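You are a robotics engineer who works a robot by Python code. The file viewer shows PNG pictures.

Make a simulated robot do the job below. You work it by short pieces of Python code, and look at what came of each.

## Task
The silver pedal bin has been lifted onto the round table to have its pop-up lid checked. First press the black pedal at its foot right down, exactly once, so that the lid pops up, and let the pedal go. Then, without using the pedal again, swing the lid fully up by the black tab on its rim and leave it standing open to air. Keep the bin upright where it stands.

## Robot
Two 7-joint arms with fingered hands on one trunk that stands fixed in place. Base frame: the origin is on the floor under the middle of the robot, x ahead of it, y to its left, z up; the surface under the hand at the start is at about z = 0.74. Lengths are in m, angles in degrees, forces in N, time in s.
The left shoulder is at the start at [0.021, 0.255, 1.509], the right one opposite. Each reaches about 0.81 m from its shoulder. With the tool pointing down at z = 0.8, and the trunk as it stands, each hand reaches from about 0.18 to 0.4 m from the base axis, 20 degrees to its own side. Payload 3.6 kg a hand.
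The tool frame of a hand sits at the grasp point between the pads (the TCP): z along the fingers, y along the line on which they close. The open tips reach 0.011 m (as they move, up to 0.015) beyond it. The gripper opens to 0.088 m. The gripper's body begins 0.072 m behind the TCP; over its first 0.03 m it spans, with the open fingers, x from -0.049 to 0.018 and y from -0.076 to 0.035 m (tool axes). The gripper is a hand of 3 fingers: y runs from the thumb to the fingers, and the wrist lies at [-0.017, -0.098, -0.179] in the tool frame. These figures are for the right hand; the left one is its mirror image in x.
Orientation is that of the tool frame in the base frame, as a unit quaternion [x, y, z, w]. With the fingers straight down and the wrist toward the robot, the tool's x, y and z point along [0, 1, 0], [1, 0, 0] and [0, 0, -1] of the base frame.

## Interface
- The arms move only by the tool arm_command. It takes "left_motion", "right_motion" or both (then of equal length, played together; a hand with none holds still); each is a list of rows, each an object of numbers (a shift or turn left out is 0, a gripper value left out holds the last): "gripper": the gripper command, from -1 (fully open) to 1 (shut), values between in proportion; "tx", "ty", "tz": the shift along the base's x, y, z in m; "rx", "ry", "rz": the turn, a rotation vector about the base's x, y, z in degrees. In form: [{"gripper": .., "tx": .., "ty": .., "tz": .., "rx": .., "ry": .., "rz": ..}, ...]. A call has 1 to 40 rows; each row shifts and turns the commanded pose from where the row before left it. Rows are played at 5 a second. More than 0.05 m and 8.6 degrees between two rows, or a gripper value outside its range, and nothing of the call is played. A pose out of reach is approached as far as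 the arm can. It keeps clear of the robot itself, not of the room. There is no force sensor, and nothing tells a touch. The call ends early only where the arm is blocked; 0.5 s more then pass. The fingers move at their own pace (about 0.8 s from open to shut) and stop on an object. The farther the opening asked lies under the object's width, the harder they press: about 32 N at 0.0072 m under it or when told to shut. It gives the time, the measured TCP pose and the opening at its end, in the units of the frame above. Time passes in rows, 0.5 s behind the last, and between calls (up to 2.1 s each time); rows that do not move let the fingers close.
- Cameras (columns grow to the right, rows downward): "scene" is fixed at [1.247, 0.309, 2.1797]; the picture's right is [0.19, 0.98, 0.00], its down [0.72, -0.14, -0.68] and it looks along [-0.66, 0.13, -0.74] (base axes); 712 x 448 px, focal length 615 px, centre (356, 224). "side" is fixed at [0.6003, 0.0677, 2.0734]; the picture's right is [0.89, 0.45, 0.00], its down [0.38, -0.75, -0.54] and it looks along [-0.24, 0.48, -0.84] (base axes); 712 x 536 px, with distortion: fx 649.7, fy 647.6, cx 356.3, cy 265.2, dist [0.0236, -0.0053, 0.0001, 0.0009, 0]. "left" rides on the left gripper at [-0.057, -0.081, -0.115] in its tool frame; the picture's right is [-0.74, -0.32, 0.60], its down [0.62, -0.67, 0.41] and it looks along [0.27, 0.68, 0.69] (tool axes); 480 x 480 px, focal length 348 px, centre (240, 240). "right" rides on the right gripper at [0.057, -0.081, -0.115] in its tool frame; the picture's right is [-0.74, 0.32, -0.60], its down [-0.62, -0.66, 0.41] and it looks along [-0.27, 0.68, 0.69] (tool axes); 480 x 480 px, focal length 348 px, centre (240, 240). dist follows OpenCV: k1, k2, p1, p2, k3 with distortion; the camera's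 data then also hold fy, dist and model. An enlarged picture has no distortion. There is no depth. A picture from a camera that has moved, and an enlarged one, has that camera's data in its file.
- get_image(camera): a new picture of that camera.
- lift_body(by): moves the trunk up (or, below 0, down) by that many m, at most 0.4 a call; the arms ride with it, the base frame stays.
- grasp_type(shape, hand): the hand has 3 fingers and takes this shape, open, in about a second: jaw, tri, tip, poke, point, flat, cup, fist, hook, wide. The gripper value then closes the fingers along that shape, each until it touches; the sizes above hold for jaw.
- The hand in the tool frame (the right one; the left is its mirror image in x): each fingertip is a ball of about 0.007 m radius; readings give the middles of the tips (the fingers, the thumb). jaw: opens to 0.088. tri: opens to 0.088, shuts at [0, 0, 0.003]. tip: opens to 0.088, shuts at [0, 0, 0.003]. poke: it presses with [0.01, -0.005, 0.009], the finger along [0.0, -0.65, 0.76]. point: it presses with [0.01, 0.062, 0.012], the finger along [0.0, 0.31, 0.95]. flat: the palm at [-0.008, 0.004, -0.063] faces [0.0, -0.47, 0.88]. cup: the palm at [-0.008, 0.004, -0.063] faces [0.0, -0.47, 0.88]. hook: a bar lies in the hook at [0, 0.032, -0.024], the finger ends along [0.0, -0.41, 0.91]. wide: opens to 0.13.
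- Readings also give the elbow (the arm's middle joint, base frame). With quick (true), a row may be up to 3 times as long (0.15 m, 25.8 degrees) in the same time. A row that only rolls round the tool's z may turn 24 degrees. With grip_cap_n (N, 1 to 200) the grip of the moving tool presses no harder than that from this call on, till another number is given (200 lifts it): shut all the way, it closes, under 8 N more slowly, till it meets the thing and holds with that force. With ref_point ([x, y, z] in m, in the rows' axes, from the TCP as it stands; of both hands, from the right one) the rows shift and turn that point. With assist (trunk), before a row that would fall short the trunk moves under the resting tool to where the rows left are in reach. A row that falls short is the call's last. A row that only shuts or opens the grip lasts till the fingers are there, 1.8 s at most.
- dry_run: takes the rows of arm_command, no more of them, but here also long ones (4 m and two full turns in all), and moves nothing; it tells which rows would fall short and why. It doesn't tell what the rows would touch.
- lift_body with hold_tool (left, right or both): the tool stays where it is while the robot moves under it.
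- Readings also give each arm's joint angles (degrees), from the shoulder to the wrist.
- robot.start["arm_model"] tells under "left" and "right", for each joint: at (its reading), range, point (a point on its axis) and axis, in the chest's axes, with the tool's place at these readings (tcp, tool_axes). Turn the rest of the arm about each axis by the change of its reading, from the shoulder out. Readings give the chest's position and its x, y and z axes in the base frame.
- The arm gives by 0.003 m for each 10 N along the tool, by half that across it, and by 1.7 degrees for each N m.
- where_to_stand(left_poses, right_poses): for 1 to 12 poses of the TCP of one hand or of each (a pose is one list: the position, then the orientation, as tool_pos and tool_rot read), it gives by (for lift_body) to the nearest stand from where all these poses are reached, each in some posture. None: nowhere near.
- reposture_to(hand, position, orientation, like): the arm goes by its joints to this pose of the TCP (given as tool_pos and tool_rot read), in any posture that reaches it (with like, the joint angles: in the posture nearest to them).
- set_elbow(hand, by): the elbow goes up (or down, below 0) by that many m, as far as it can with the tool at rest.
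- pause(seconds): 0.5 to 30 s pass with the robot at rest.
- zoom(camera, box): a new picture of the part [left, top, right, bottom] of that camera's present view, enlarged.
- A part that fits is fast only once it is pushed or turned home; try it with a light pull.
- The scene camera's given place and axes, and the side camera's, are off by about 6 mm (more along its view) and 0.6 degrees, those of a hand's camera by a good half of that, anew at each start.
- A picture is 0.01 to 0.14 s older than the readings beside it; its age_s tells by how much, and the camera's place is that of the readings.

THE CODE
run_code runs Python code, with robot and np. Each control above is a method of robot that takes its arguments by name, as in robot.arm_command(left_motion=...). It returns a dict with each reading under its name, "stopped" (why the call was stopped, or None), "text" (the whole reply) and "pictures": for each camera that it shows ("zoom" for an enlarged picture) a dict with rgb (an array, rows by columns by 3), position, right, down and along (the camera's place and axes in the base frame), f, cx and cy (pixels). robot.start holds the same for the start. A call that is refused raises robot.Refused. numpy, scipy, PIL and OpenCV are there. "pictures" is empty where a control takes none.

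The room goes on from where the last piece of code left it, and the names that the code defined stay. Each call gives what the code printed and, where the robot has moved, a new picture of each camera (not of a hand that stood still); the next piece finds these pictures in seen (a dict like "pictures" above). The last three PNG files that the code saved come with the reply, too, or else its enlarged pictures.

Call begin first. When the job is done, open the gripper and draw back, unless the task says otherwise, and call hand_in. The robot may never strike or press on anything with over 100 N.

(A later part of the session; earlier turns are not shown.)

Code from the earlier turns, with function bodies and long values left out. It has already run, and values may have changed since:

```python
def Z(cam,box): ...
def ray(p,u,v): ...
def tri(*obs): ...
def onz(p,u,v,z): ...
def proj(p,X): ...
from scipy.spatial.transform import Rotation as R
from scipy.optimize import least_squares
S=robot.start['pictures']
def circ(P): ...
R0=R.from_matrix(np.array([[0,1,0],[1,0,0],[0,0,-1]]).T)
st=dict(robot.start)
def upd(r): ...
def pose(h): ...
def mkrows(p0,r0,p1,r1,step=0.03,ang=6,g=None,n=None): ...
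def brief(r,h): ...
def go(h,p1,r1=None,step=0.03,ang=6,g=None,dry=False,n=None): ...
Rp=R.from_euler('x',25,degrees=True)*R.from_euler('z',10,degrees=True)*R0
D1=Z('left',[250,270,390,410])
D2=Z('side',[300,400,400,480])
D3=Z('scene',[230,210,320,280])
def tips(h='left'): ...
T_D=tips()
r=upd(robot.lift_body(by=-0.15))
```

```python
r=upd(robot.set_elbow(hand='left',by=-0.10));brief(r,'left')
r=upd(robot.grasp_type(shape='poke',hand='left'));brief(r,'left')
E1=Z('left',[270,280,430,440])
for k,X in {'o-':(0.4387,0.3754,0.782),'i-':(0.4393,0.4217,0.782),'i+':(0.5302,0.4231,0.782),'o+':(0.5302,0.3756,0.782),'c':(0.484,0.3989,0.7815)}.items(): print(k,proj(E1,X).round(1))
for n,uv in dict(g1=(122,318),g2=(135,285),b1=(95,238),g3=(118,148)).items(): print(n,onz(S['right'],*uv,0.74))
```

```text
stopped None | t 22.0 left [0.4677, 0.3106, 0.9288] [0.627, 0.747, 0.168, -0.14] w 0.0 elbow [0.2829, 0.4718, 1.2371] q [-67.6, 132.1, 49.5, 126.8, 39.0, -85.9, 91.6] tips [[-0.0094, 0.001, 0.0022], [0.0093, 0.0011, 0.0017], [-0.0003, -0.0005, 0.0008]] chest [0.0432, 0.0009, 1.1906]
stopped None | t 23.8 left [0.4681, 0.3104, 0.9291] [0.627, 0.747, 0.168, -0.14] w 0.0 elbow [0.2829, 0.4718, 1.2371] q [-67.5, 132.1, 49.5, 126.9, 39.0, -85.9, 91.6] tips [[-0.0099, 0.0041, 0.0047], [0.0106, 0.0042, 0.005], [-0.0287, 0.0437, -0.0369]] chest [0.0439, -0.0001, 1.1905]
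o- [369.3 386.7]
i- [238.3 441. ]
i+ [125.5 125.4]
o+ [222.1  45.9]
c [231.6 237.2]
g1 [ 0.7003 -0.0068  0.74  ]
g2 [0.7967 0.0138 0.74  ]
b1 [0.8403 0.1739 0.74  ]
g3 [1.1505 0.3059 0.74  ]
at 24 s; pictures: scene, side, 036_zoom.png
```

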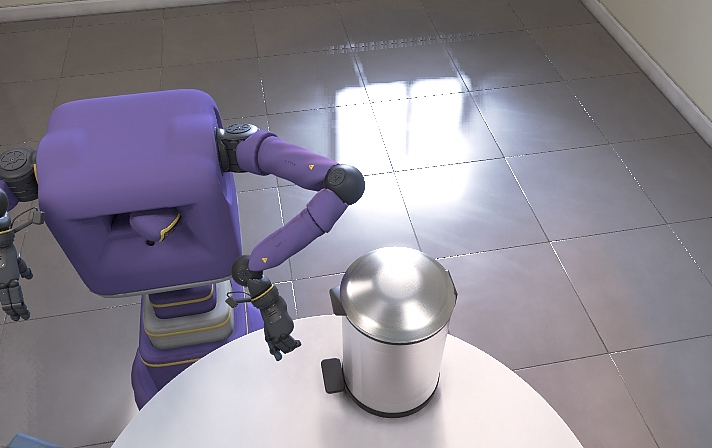

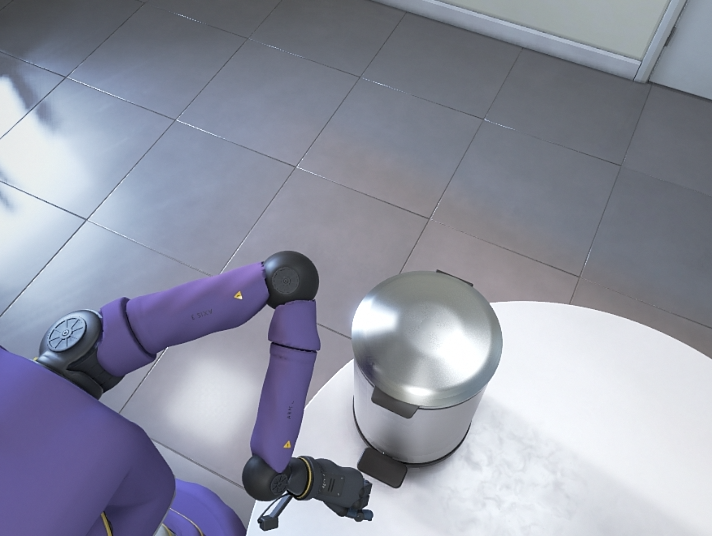

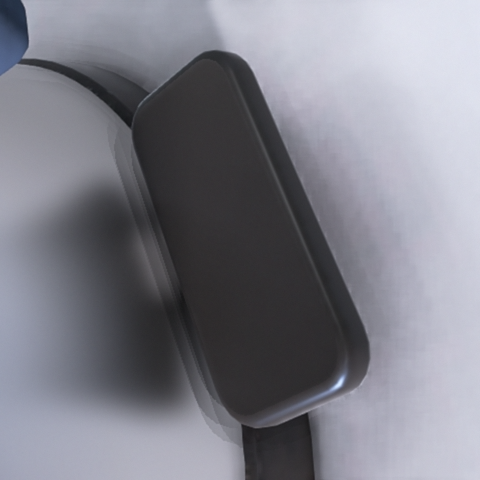

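```python
r=upd(robot.pause(seconds=0.5));brief(r,'left')
AM=robot.start['arm_model']
def fk(h,q,chest=None):
    m=AM[h];Rm=np.eye(3);t=np.zeros(3);P=[]
    for i in range(7):
        a=np.array(m['axis'][i]);a=a/np.linalg.norm(a);p=np.array(m['point'][i])
        P.append(Rm@p+t)
        Ri=R.from_rotvec(a*np.radians(q[i]-m['at'][i])).as_matrix()
        t=t+Rm@(p-Ri@p);Rm=Rm@Ri
    tcp=Rm@np.array(m['tcp'])+t;ax=Rm@np.array(m['tool_axes']).T
    if chest is None: chest=(np.array(st['chest position']),np.array(st['chest axes']).T)
    cp,cA=chest
    return cA@tcp+cp,R.from_matrix(cA@ax),np.array([cA@x+cp for x in P])
p,rr,P=fk('left',st['left_joint angles']);print(p,rr.as_quat(),P.round(3))
def ik(h,p1,r1,q0,chest=None,w=0.0005,qref=None):
    rg=np.array(AM[h]['range']);qref=np.array(q0 if qref is None else qref,float)
    def f(q):
        p,r,_=fk(h,q,chest);return np.r_[(p-p1)*10,(r*r1.inv()).as_rotvec(),w*np.radians(q-qref)]
    s=least_squares(f,np.clip(q0,rg[:,0]+1.01,rg[:,1]-1.01),bounds=(rg[:,0]+1,rg[:,1]-1))
    return s.x,np.linalg.norm(s.fun[:6])
rng=np.random.default_rng(0);rg=np.array(AM['left']['range'])
BIN=np.array([0.485,0.547])
def clear(P):
    pts=np.array([P[3]+(P[5]-P[3])*s for s in np.linspace(0,1,9)]+[P[1]+(P[3]-P[1])*s for s in np.linspace(0,1,9)])
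    d=np.hypot(np.maximum(np.linalg.norm(pts[:,:2]-BIN,axis=1)-0.125,0),np.maximum(pts[:,2]-1.12,0))
    return d.min()
def sols(p1,r1,chest=None,n=40):
    out=[]
    for i in range(n):
        q,e=ik('left',np.array(p1),r1,rng.uniform(rg[:,0],rg[:,1]),chest)
        if e<0.003:
            P=fk('left',q,chest)[2];out.append((np.minimum(q-rg[:,0],rg[:,1]-q).min(),q,P[3],clear(P)))
    return sorted(out,key=lambda x:-x[0])
for m,q,e,c in sols([0.484,0.395,0.77],Rp)[:16]: print(round(m),q.round(0),e.round(2),round(c,3))
go('left',[0.484,0.395,0.765],Rp,dry=True)
```

```text
stopped None | t 24.3 left [0.4681, 0.3104, 0.9291] [0.627, 0.747, 0.168, -0.14] w 0.0 elbow [0.2829, 0.4718, 1.2371] q [-67.5, 132.1, 49.5, 126.9, 39.0, -85.9, 91.6] tips [[-0.0106, 0.0, 0.0042], [0.0099, 0.0003, 0.0045], [-0.0281, 0.0427, -0.0366]] chest [0.0439, -0.0001, 1.1905]
[0.46602874 0.30852621 0.93118544] [ 0.62739373  0.74705969  0.16921638 -0.14015973] [[0.061 0.184 1.19 ]
 [0.061 0.252 1.19 ]
 [0.121 0.322 1.208]
 [0.283 0.469 1.236]
 [0.328 0.398 1.188]
 [0.366 0.232 1.092]
 [0.399 0.256 1.055]]
41 [ 48.  58. -78. 103.   8. -72.  68.] [0.19 0.5  1.05] 0.11
41 [ 36.  55. -61. 103.   5. -73.  60.] [0.17 0.49 1.02] 0.115
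41 [ 65.  58. -99. 103.  11. -70.  78.] [0.22 0.5  1.09] 0.102
41 [  68.   57. -104.  103.   12.  -70.   80.] [0.23 0.5  1.09] 0.101
39 [  71.   57. -108.  103.   13.  -70.   83.] [0.23 0.5  1.1 ] 0.099
32 [  8.   9.   4. 103. -17. -66.   1.] [0.1  0.3  0.88] 0.124
27 [  8.   4.   9. 103. -19. -64.  -4.] [0.1  0.28 0.88] 0.124
21 [ 10.  -2.  14. 103. -21. -62. -11.] [0.11 0.25 0.88] 0.124
1 [ 19. -22.  35. 103. -24. -53. -37.] [0.15 0.15 0.91] 0.124
1 [  88.   51. -132.  103. -163.   66.  -85.] [0.27 0.48 1.14] 0.089
1 [ 19. -22.  35. 103. -24. -53. -37.] [0.15 0.15 0.91] 0.124
1 [  97.   44. -146.  103.   20.  -63.  105.] [0.3  0.46 1.17] 0.083
1 [  88.   51. -132.  103. -163.   66.  -85.] [0.27 0.48 1.14] 0.089
1 [  88.   51. -132.  103. -163.   66.  -85.] [0.27 0.48 1.14] 0.089
1 [  96.  -22.  145.  103.   11.  -37. -159.] [0.36 0.15 1.17] 0.124
1 [  88.   51. -132.  103. -163.   66.  -85.] [0.27 0.48 1.14] 0.089
left hand would fall short: row 5, 6, 7 (row 5: joint 1, 2 at its end (1 is at the shoulder); short by 0.01 m and 0.0 degrees; another posture of the arm reaches the last pose; with assist the robot looks for a place from which the rows are in reach)
left fingertips at the last pose, as now bent (base frame): [[0.486, 0.387, 0.758], [0.482, 0.405, 0.766], [0.532, 0.361, 0.791]]
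at 24 s; pictures: scene, side
```

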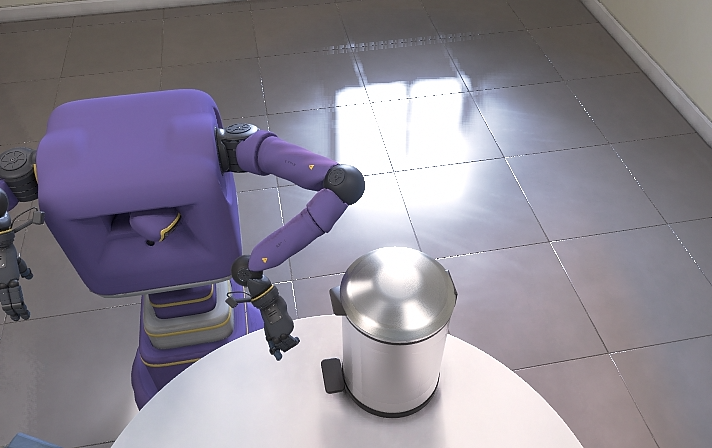

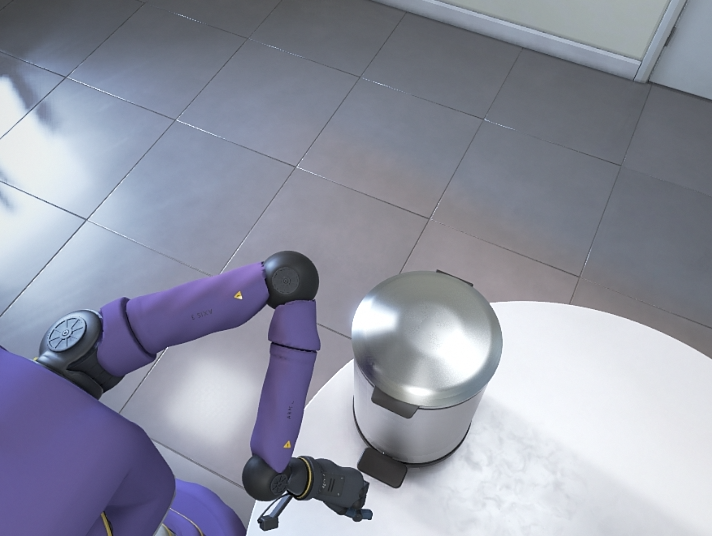

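```python
r=upd(robot.lift_body(by=0.32));brief(r,'left')
go('left',[0.47,0.30,1.36],Rp,g=-1)
for m,q,e,c in sols([0.50,0.28,1.30],Rp)[:10]: print(round(m),q.round(0),e.round(2),round(c,3))
```

```text
stopped None | t 28.8 left [0.4685, 0.311, 1.2497] [0.627, 0.747, 0.168, -0.14] w 0.0 elbow [0.2654, 0.4294, 1.6001] q [-64.4, 142.7, 37.4, 118.2, 45.3, -73.5, 96.1] tips [[-0.0106, 0.0, 0.0042], [0.0099, 0.0003, 0.0045], [-0.0281, 0.0427, -0.0366]] chest [0.0042, 0.0001, 1.5079]
stopped None | t 30.7 left [0.4709, 0.2974, 1.3604] [0.628, 0.748, 0.164, -0.139] w 0.0 elbow [0.2289, 0.4358, 1.6609] q [-48.8, 141.1, 42.1, 120.4, 61.8, -75.6, 83.7] tips [[-0.0106, 0.0, 0.0042], [0.0099, 0.0003, 0.0045], [-0.0281, 0.0427, -0.0366]] chest [0.0041, 0.0001, 1.5079]
29 [ 103.   42. -115.  112. -133.   86. -102.] [0.27 0.44 1.55] 0.407
24 [  95.   45. -105.  112.   43.  -91.   73.] [0.26 0.45 1.52] 0.398
21 [  88.   45.  -97.  112. -140.   94. -111.] [0.26 0.45 1.5 ] 0.387
14 [  30.   -5.   -5.  112.  -32. -101.  -10.] [0.2  0.22 1.25] 0.334
14 [  74.   45.  -79.  112.   32. -101.   60.] [0.25 0.45 1.45] 0.351
13 [ 30. -10.  -2. 112. -36. -98. -14.] [0.2  0.2  1.26] 0.349
12 [ 118.   34. -135.  112.   55.  -75.   87.] [0.27 0.41 1.62] 0.411
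12 [  30.   -2.   -8.  112.  -29. -103.   -7.] [0.2  0.24 1.25] 0.321
12 [  68.   44.  -71.  112.   28. -103.   56.] [0.25 0.45 1.42] 0.331
10 [ 30. -13.   1. 112. -38. -96. -17.] [0.2  0.18 1.26] 0.36
at 31 s; pictures: scene, right, left, side
```

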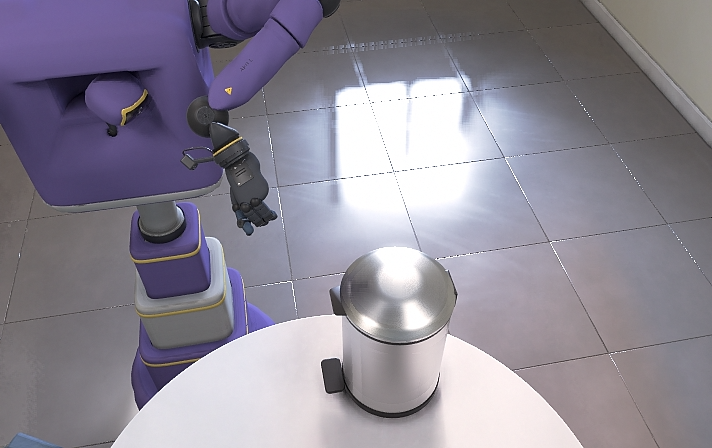

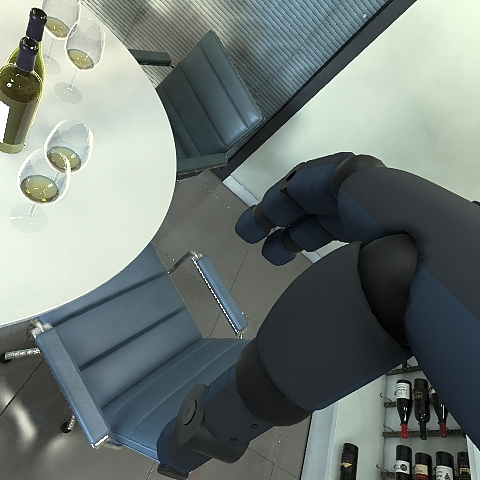

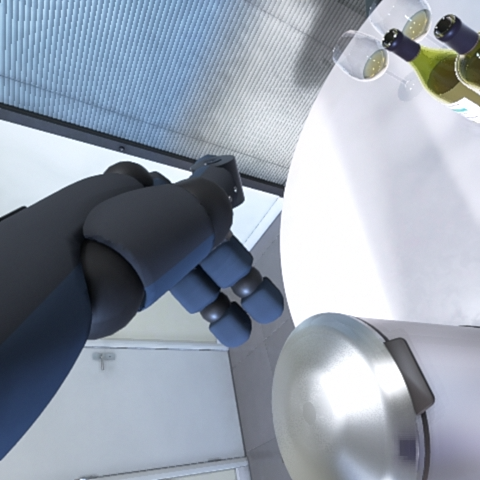

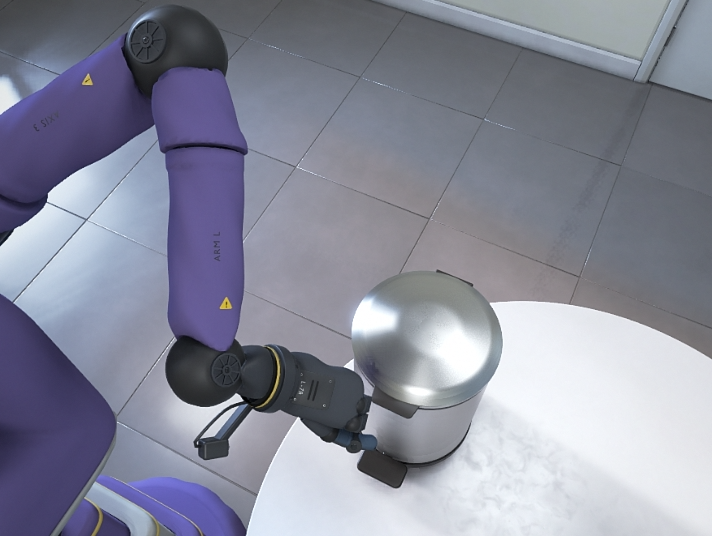

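```python
try:
    r=upd(robot.reposture_to(hand='left',position=[0.50,0.28,1.33],orientation=list(Rp.as_quat()),like=[95,45,-105,112,43,-91,73]));brief(r,'left')
except robot.Refused as e: print(e)
```

```text
stopped None | t 36.9 left [0.4995, 0.2798, 1.3312] [0.628, 0.747, 0.165, -0.14] w 0.0 elbow [0.2563, 0.4562, 1.5237] q [94.6, 45.6, -98.8, 113.1, 44.9, -95.2, 69.3] tips [[-0.0106, 0.0, 0.0042], [0.0099, 0.0003, 0.0045], [-0.0281, 0.0427, -0.0366]] chest [0.0049, -0.0007, 1.5111]
at 37 s; pictures: scene, left, side
```

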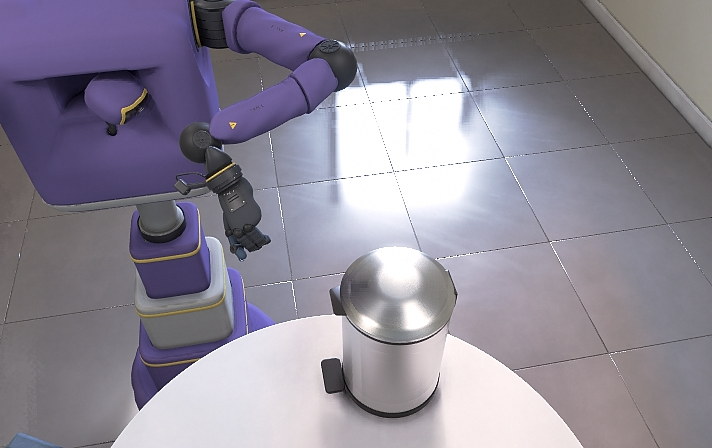

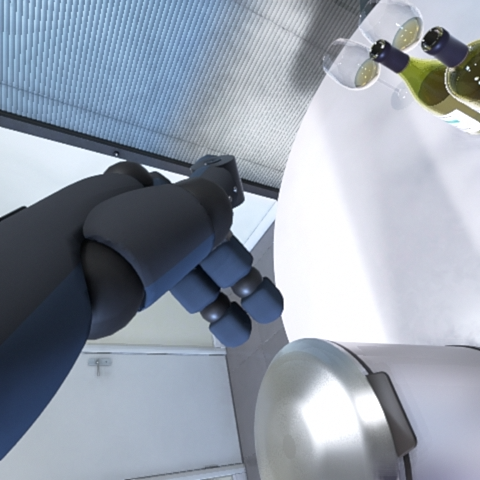

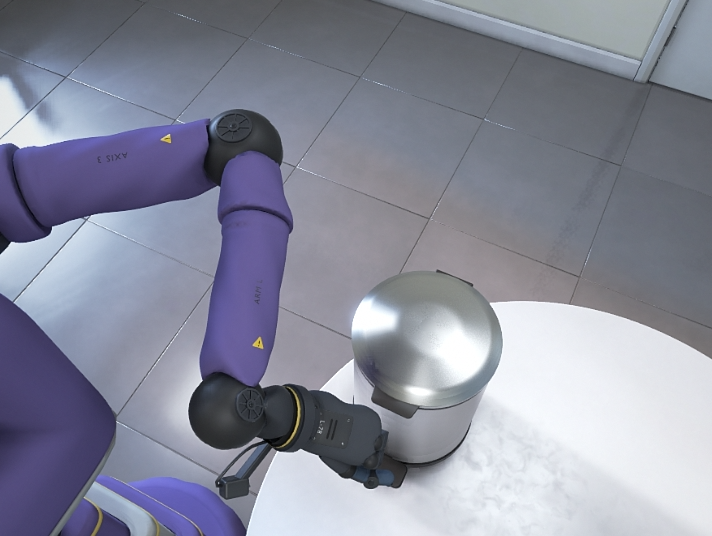

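```python
Rq=R.from_euler('x',30,degrees=True)*R.from_euler('z',10,degrees=True)*R.from_euler('y',-12,degrees=True)*R0
for n,v in dict(idx=[-0.0106,0,0.0042],f2=[0.0099,0,0.0045],thumb=[-0.028,0.043,-0.037],cam=[-0.057,-0.081,-0.115],wrist=[0.017,-0.098,-0.179],b1=[0.049,0.035,-0.072],b2=[0.049,-0.076,-0.072],kn=[0.02,0.04,-0.035]).items(): print(n,Rq.apply(v).round(3))
go('left',[0.48,0.30,1.17],Rq)
r=upd(robot.lift_body(by=-0.28));brief(r,'left')
go('left',[0.484,0.395,0.755],Rq,dry=True)
```

```text
idx [ 0.003 -0.007 -0.009]
f2 [-0.001  0.011  0.001]
thumb [ 0.039 -0.041  0.028]
cam [-0.092 -0.112  0.046]
wrist [-0.134 -0.083  0.131]
b1 [0.01  0.006 0.093]
b2 [-0.096  0.001  0.064]
kn [0.028 0.001 0.049]
stopped None | t 38.4 left [0.4801, 0.3012, 1.1681] [0.634, 0.717, 0.273, -0.099] w 0.0 elbow [0.2519, 0.4559, 1.4434] q [76.7, 44.4, -114.6, 111.6, 10.0, -89.2, 86.5] tips [[-0.0106, 0.0, 0.0042], [0.0099, 0.0003, 0.0045], [-0.0281, 0.0427, -0.0366]] chest [0.0043, -0.0007, 1.5095]
stopped None | t 42.5 left [0.4791, 0.2999, 0.8878] [0.634, 0.717, 0.273, -0.099] w 0.0 elbow [0.186, 0.4571, 1.0302] q [35.9, 45.6, -61.2, 117.9, -11.3, -92.6, 55.3] tips [[-0.0106, 0.0, 0.0042], [0.0099, 0.0003, 0.0045], [-0.0281, 0.0427, -0.0366]] chest [0.0346, -0.0005, 1.2286]
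every row is in reach
left fingertips at the last pose, as now bent (base frame): [[0.488, 0.389, 0.748], [0.484, 0.406, 0.758], [0.524, 0.354, 0.784]]
at 42 s; pictures: scene, right, left, side
```

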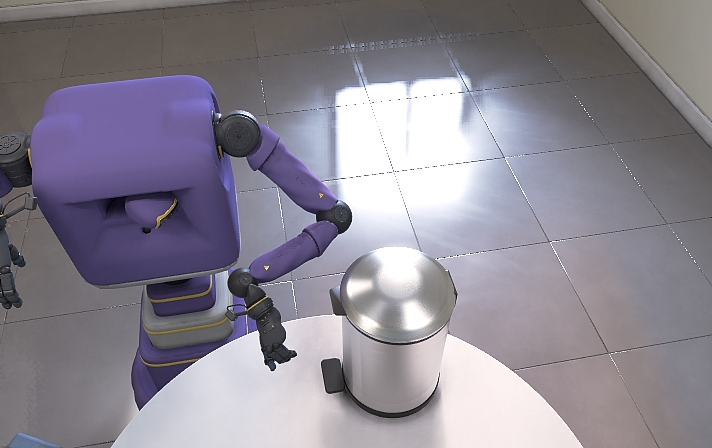

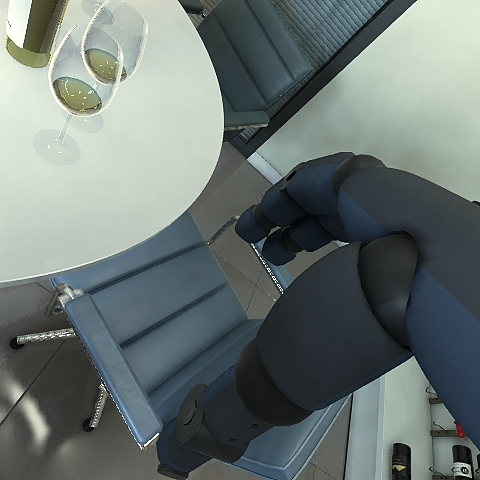

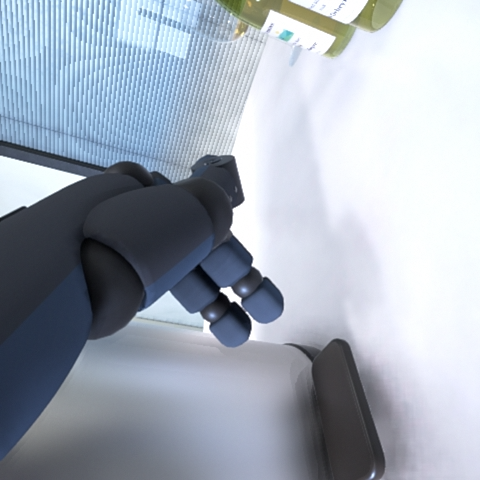

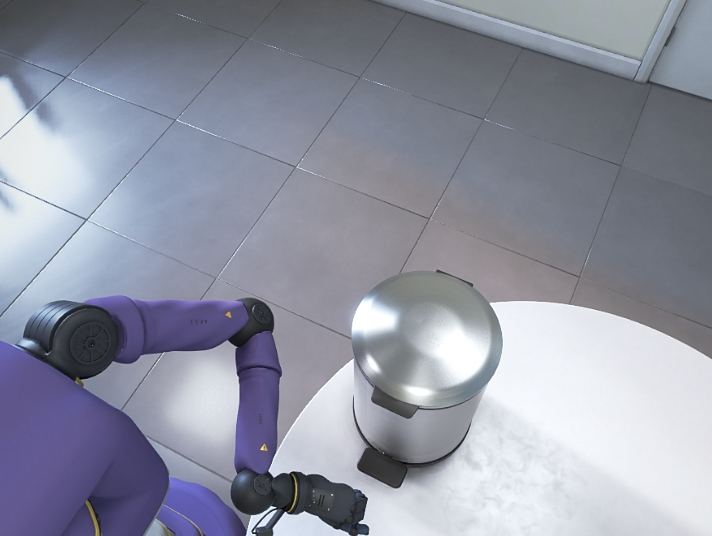

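```python
go('left',[0.482,0.36,0.83],Rq,step=0.02)
go('left',[0.482,0.392,0.822],Rq,step=0.01)
print(tips())
F1=Z('left',[180,230,420,470])
for k,X in {'o-':(0.4387,0.3754,0.782),'i-':(0.4393,0.4217,0.782),'i+':(0.5302,0.4231,0.782),'o+':(0.5302,0.3756,0.782),'c':(0.484,0.3989,0.7815),'idx':tips()[0],'f2':tips()[1]}.items(): print(k,proj(F1,X).round(1))
F2=Z('scene',[280,320,380,410])
print([proj(F2,t).round(1) for t in tips()])
```

```text
stopped None | t 44.5 left [0.4842, 0.3592, 0.8302] [0.636, 0.713, 0.277, -0.101] w 0.0 elbow [0.1563, 0.4818, 1.0373] q [30.4, 51.1, -61.1, 108.4, -14.3, -77.5, 61.6] tips [[-0.0106, 0.0, 0.0042], [0.0099, 0.0003, 0.0045], [-0.0281, 0.0427, -0.0366]] chest [0.0349, -0.0003, 1.2283]
stopped None | t 45.8 left [0.4816, 0.3931, 0.8209] [0.633, 0.716, 0.275, -0.103] w 0.0 elbow [0.1439, 0.4956, 1.0521] q [28.6, 54.8, -59.8, 106.6, -13.8, -72.6, 63.6] tips [[-0.0106, 0.0, 0.0042], [0.0099, 0.0003, 0.0045], [-0.0281, 0.0427, -0.0366]] chest [0.0349, -0.0002, 1.2283]
[[0.4843 0.3863 0.8122]
 [0.481  0.4039 0.8222]
 [0.5204 0.352  0.8485]]
o- [392.  333.1]
i- [266.1 426.2]
i+ [202.3 103.6]
o+ [273.5 -10.5]
c [272.3 185.8]
idx [172.7 130.5]
f2 [103.8 182.9]
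[array([348.9, 247.2]), array([382.2, 225.2]), array([287.7, 287.7])]
at 46 s; pictures: scene, left, side, 052_zoom.png, 053_zoom.png
```

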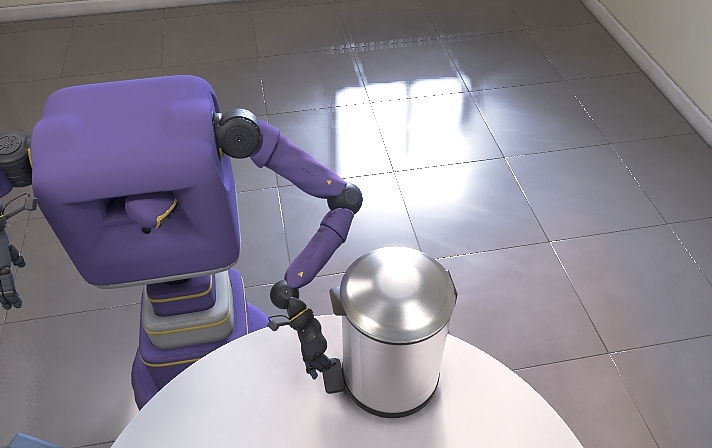

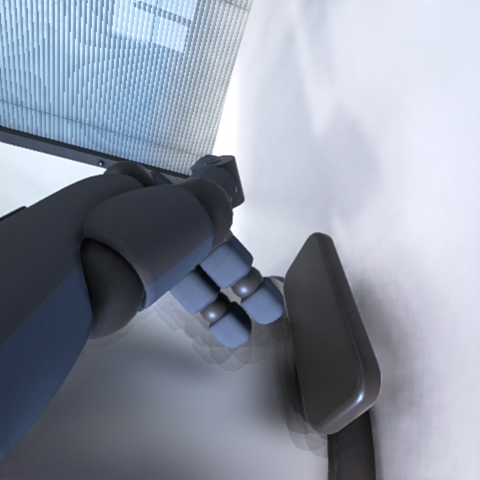

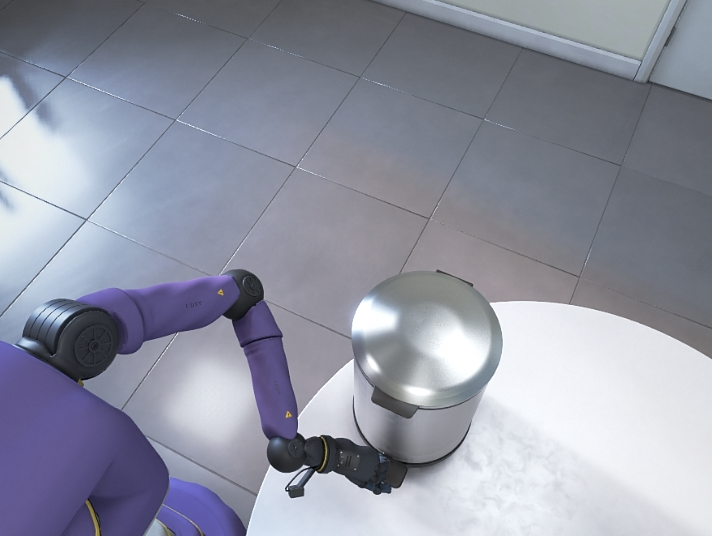

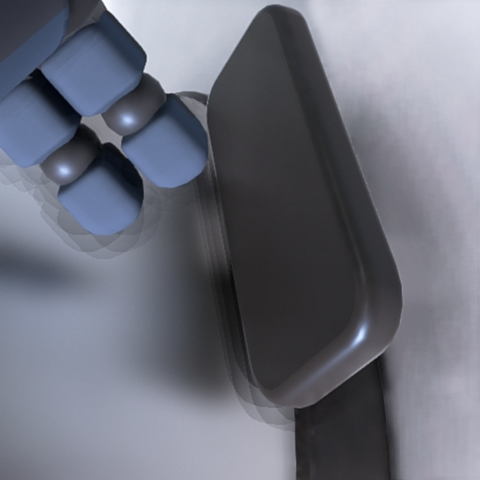

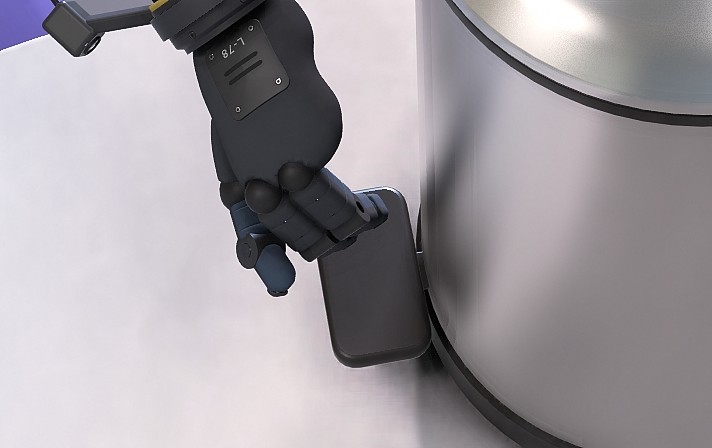

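```python
BOX_SC=[290,120,500,430];BOX_SD=[320,150,560,500]
REF_SC=Z('scene',BOX_SC);REF_SD=Z('side',BOX_SD)
def rel(h='left',n=1,**k):
    r=upd(robot.arm_command(**{h+'_motion':[{a:(b/n if a!='gripper' else b) for a,b in k.items()} for _ in range(n)]}));brief(r,h);return r
rel(tx=0.0,ty=0.004,tz=-0.008,n=2)
rel(tz=-0.010,n=3)
print(tips())
G1=Z('left',[180,200,420,440]);G2=Z('scene',BOX_SC)
```

```text
stopped None | t 46.7 left [0.4797, 0.3981, 0.8131] [0.633, 0.716, 0.275, -0.103] w 0.0 elbow [0.1453, 0.4975, 1.0536] q [29.4, 55.0, -61.9, 105.1, -14.3, -71.5, 65.5] tips [[-0.0106, 0.0, 0.0042], [0.0099, 0.0003, 0.0045], [-0.0281, 0.0427, -0.0366]] chest [0.0348, -0.0002, 1.2284]
stopped None | t 47.6 left [0.4813, 0.3952, 0.8029] [0.632, 0.717, 0.276, -0.103] w 0.0 elbow [0.1457, 0.4912, 1.0453] q [28.9, 54.0, -62.1, 103.3, -15.4, -70.6, 66.2] tips [[-0.0106, 0.0, 0.0042], [0.0099, 0.0003, 0.0045], [-0.0281, 0.0427, -0.0366]] chest [0.0349, -0.0002, 1.2284]
[[0.4841 0.3884 0.7942]
 [0.4807 0.406  0.8042]
 [0.5201 0.3542 0.8305]]
at 48 s; pictures: scene, left, side, 056_zoom.png, 059_zoom.png, 060_zoom.png
```

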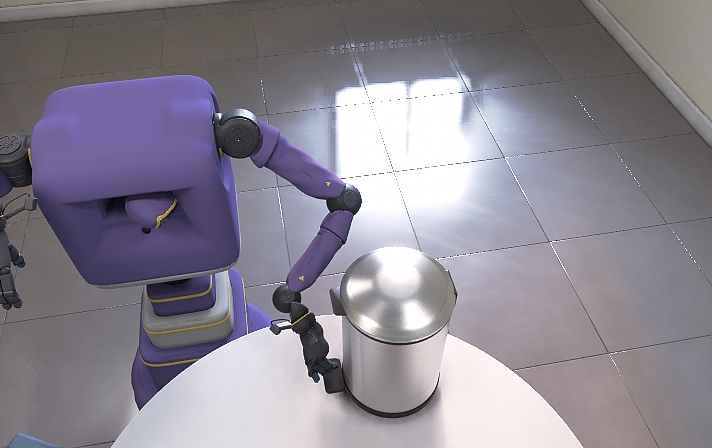

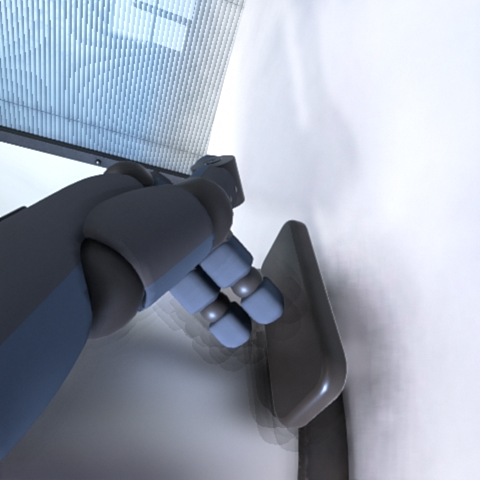

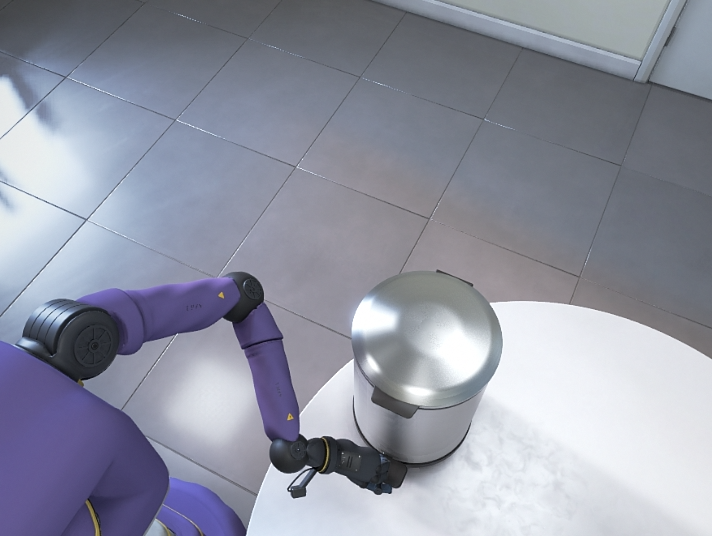

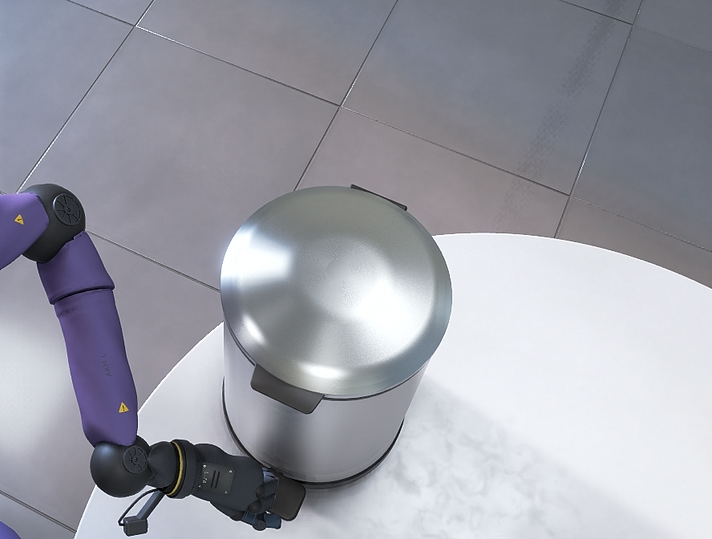

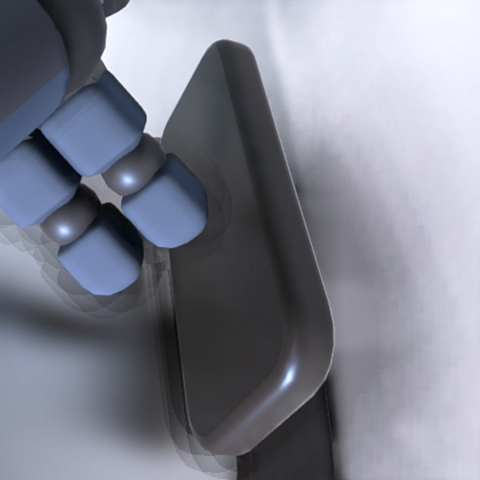

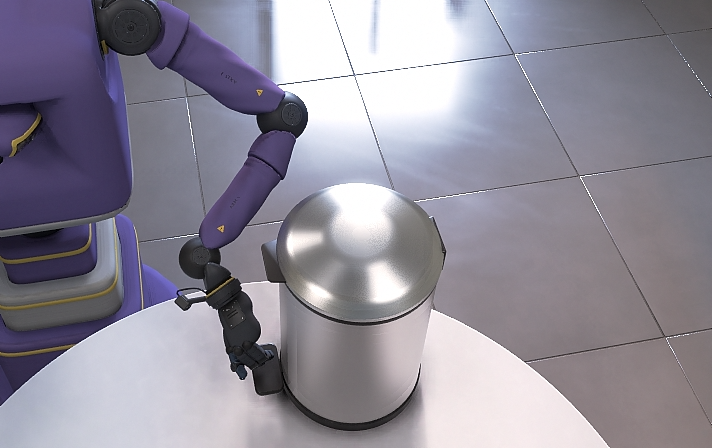

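```python
LOG=[]
def look(tag):
    a=Z('left',[180,200,420,440]);b=Z('scene',BOX_SC);c=Z('side',BOX_SD)
    LOG.append((tag,pose('left'),tips(),a,b,c));print(tag,tips()[0])
rel(ty=0.002,tz=-0.010,n=4)
look('p1')
```

```text
stopped None | t 48.8 left [0.4833, 0.3982, 0.8005] [0.631, 0.717, 0.278, -0.098] w 0.0 elbow [0.1482, 0.4913, 1.0484] q [28.6, 53.6, -61.8, 102.0, -16.2, -69.5, 67.0] tips [[-0.0096, -0.0006, 0.0028], [0.01, -0.0008, 0.0035], [-0.0281, 0.0427, -0.0366]] chest [0.0331, -0.0005, 1.2301]
p1 [0.4851 0.3915 0.7933]
at 49 s; pictures: scene, left, side, 063_zoom.png, 064_zoom.png, 065_zoom.png
```

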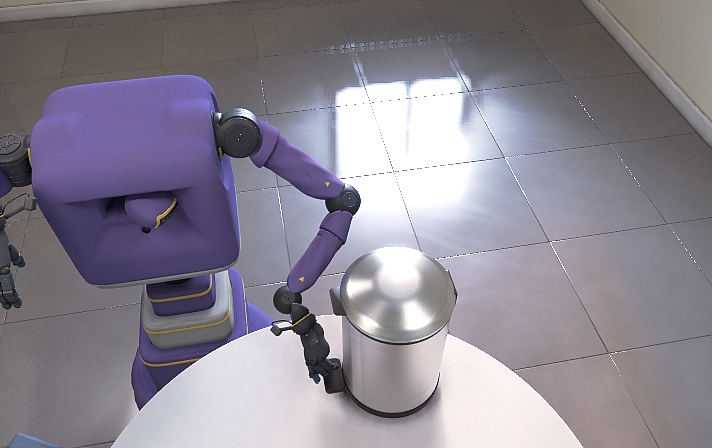

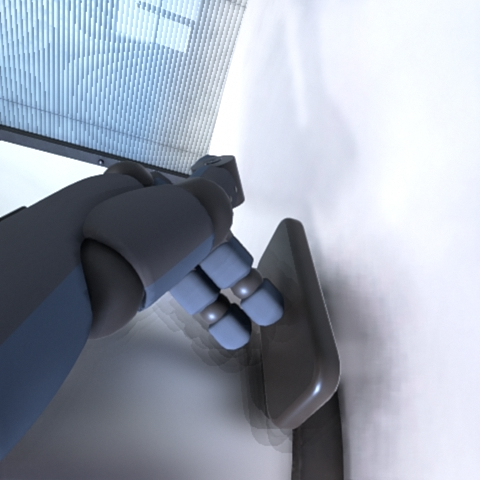

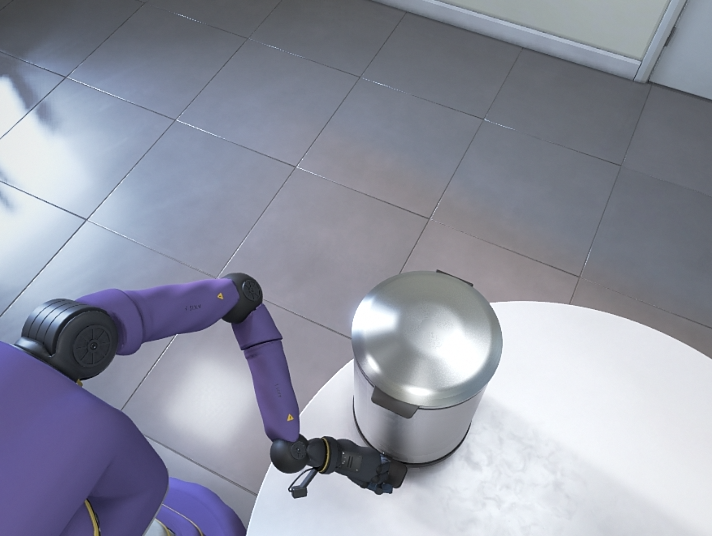

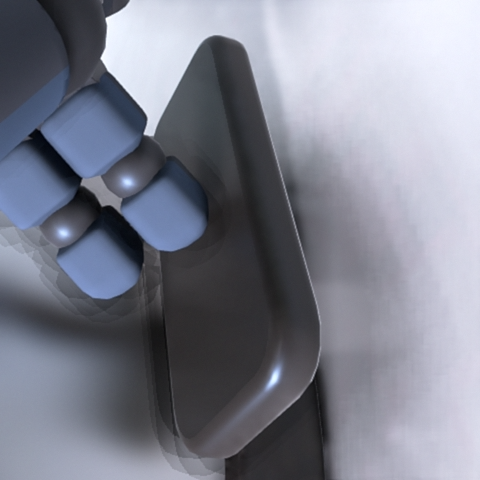

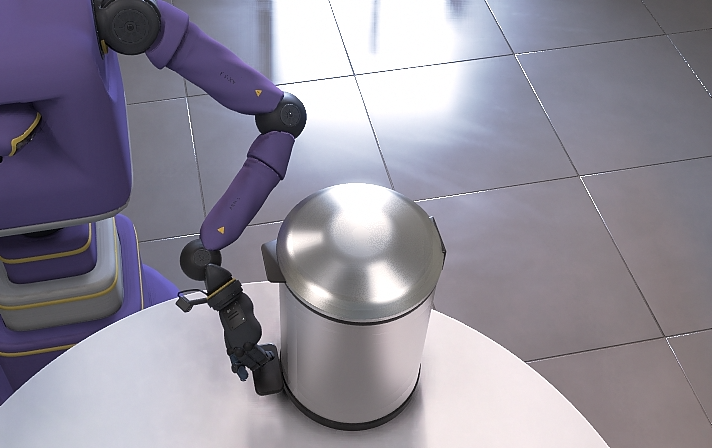

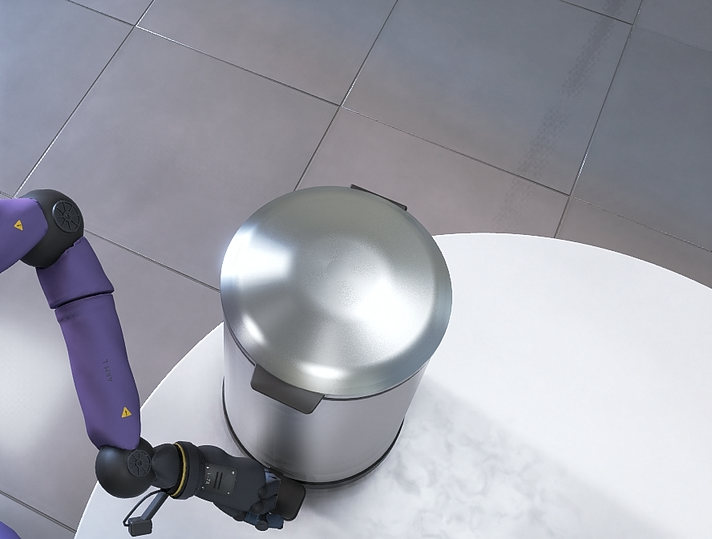

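```python
zc=0.7929
rel(tz=-0.006,n=3);zc-=0.006
print('cmd z',zc)
look('p2')
```

```text
stopped None | t 49.9 left [0.4825, 0.3994, 0.7955] [0.631, 0.718, 0.277, -0.098] w 0.0 elbow [0.1474, 0.489, 1.0416] q [28.3, 53.1, -61.9, 101.0, -16.7, -69.0, 67.4] tips [[-0.0096, -0.0006, 0.0028], [0.01, -0.0008, 0.0035], [-0.0281, 0.0427, -0.0366]] chest [0.033, -0.0005, 1.23]
cmd z 0.7869
p2 [0.4843 0.3927 0.7883]
at 50 s; pictures: scene, left, side, 068_zoom.png, 069_zoom.png, 070_zoom.png
```

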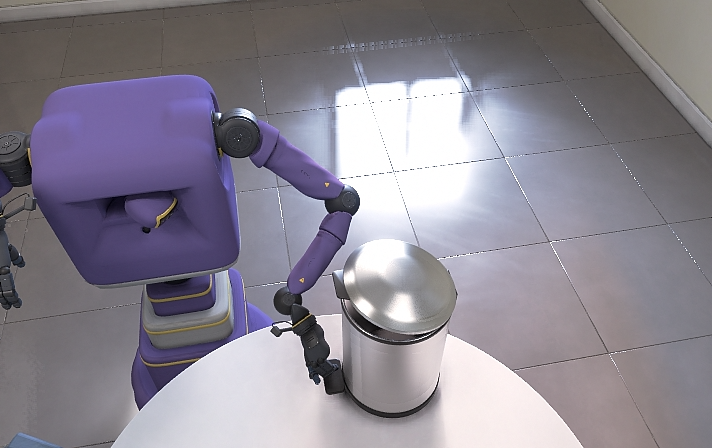

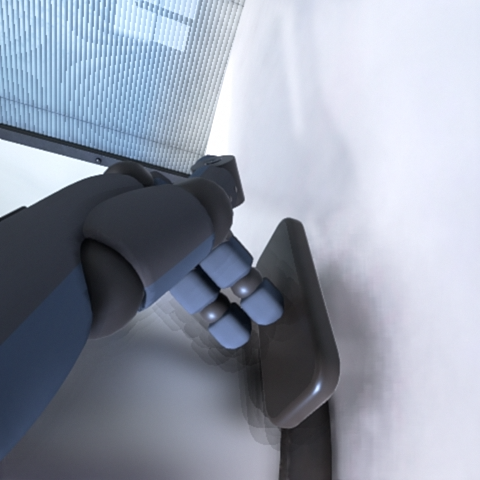

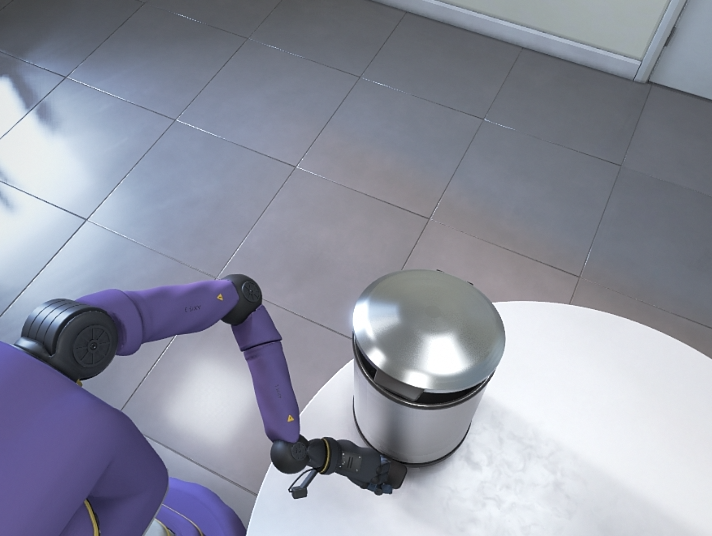

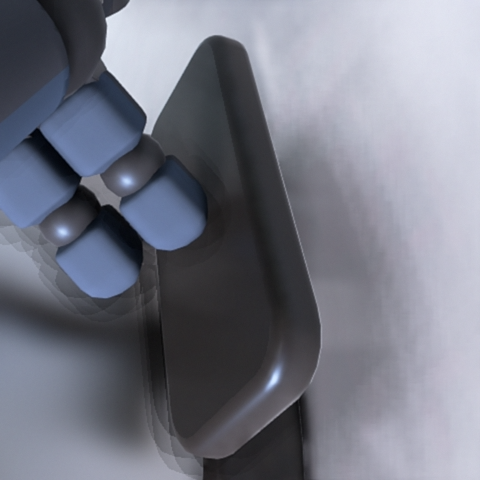

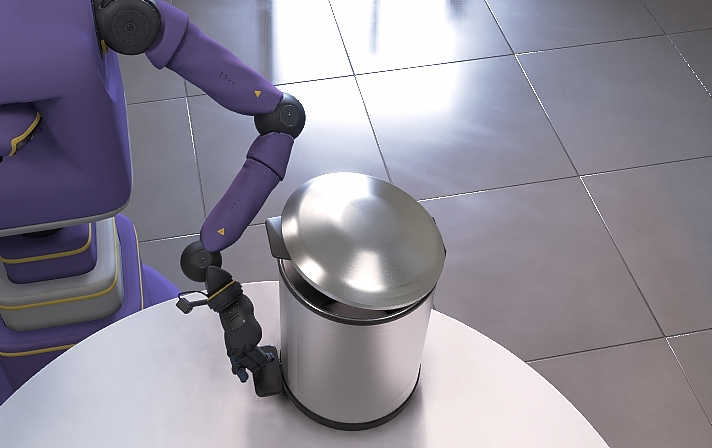

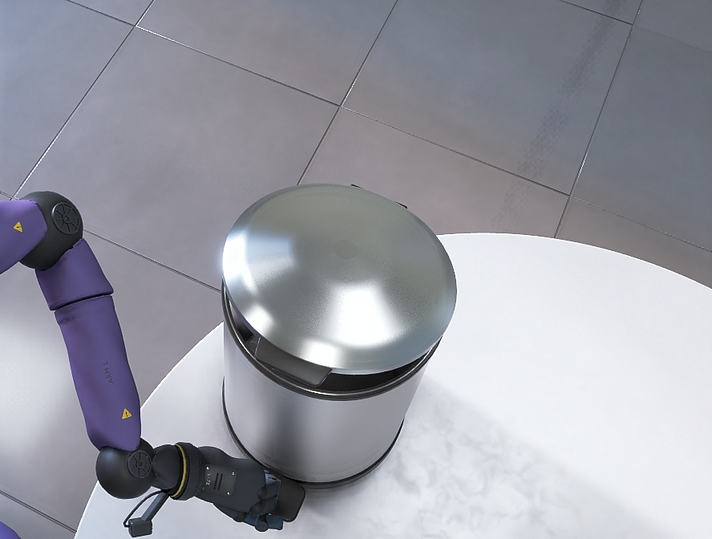

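```python
rel(tz=-0.008,n=4);zc-=0.008
print('cmd z',zc)
look('p3')
```

```text
stopped None | t 51.4 left [0.4829, 0.3991, 0.7863] [0.632, 0.717, 0.276, -0.099] w 0.0 elbow [0.1478, 0.4869, 1.0388] q [27.9, 52.3, -62.1, 99.3, -17.5, -68.0, 68.0] tips [[-0.0096, -0.0006, 0.0028], [0.01, -0.0008, 0.0035], [-0.0281, 0.0427, -0.0366]] chest [0.0329, -0.0006, 1.23]
cmd z 0.7789
p3 [0.4846 0.3924 0.7791]
at 52 s; pictures: scene, left, side, 073_zoom.png, 074_zoom.png, 075_zoom.png
```

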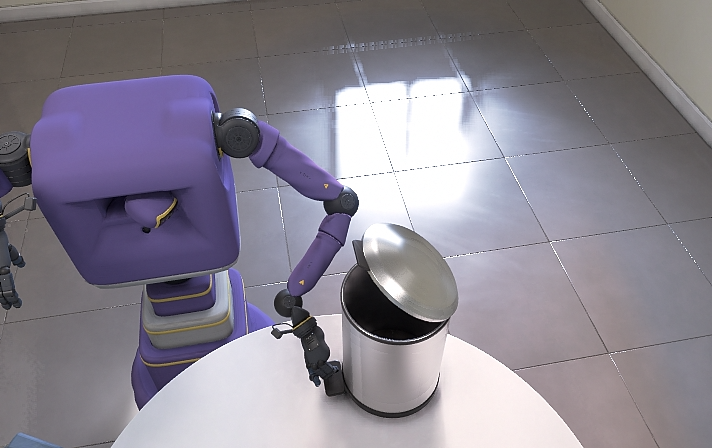

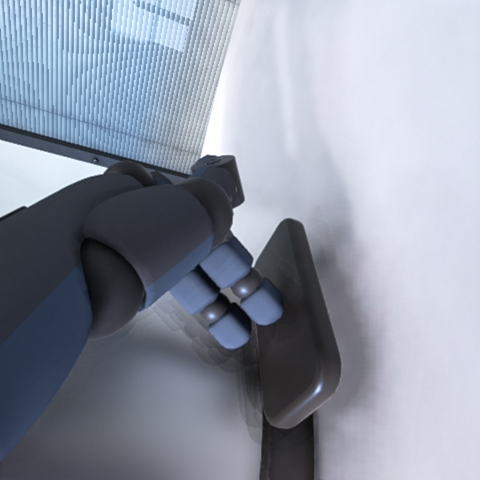

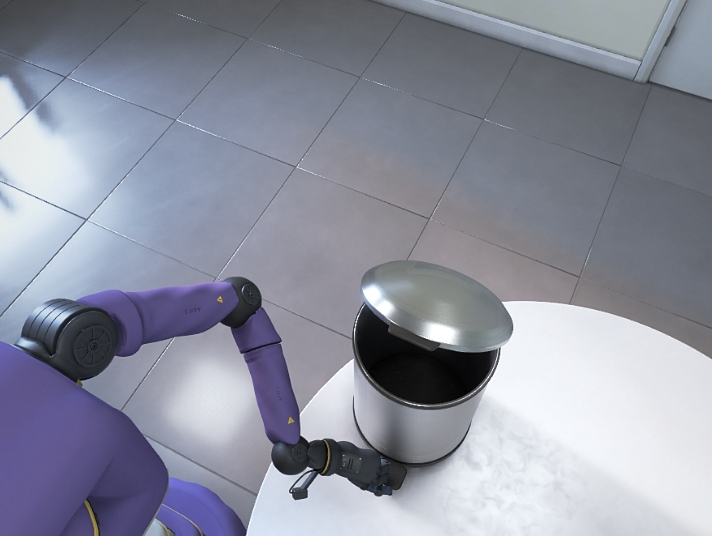

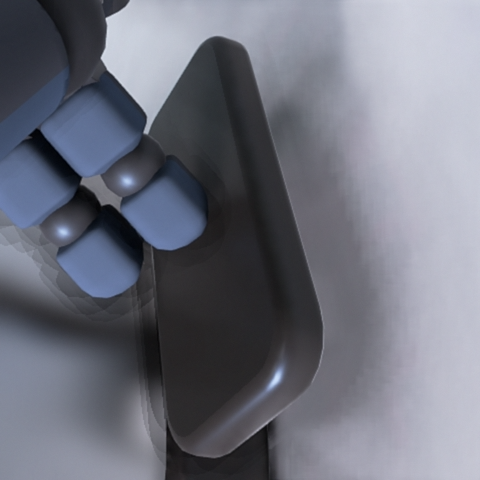

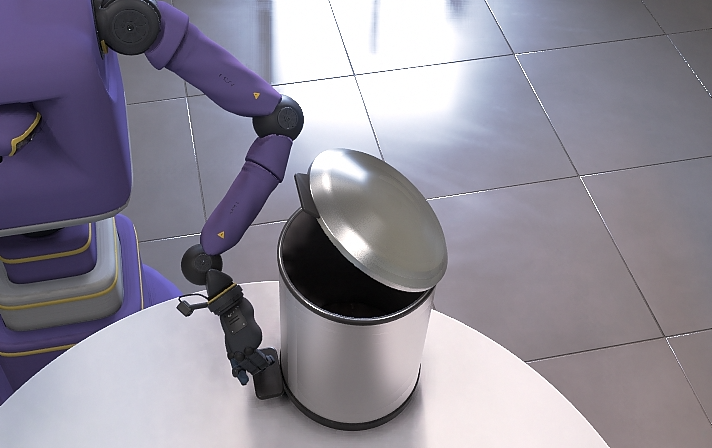

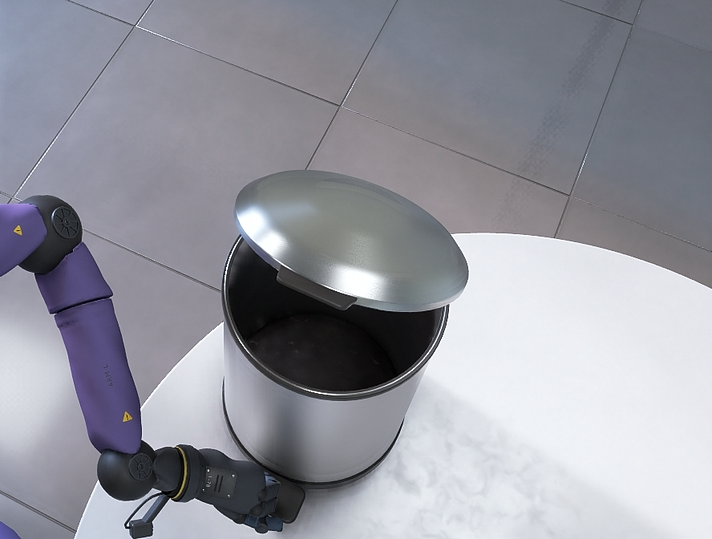

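```python
rel(tz=-0.006,n=3);zc-=0.006
print('cmd z',zc)
look('p4')
```

```text
stopped None | t 52.6 left [0.4813, 0.3978, 0.7789] [0.633, 0.717, 0.275, -0.099] w 0.0 elbow [0.1488, 0.4832, 1.0354] q [27.6, 51.5, -62.2, 98.0, -18.2, -67.4, 68.5] tips [[-0.0105, 0.001, 0.0041], [0.0095, 0.0, 0.0041], [-0.0281, 0.0427, -0.0366]] chest [0.0331, -0.0004, 1.23]
cmd z 0.7729
p4 [0.485  0.391  0.7706]
at 53 s; pictures: scene, left, side, 078_zoom.png, 079_zoom.png, 080_zoom.png
```

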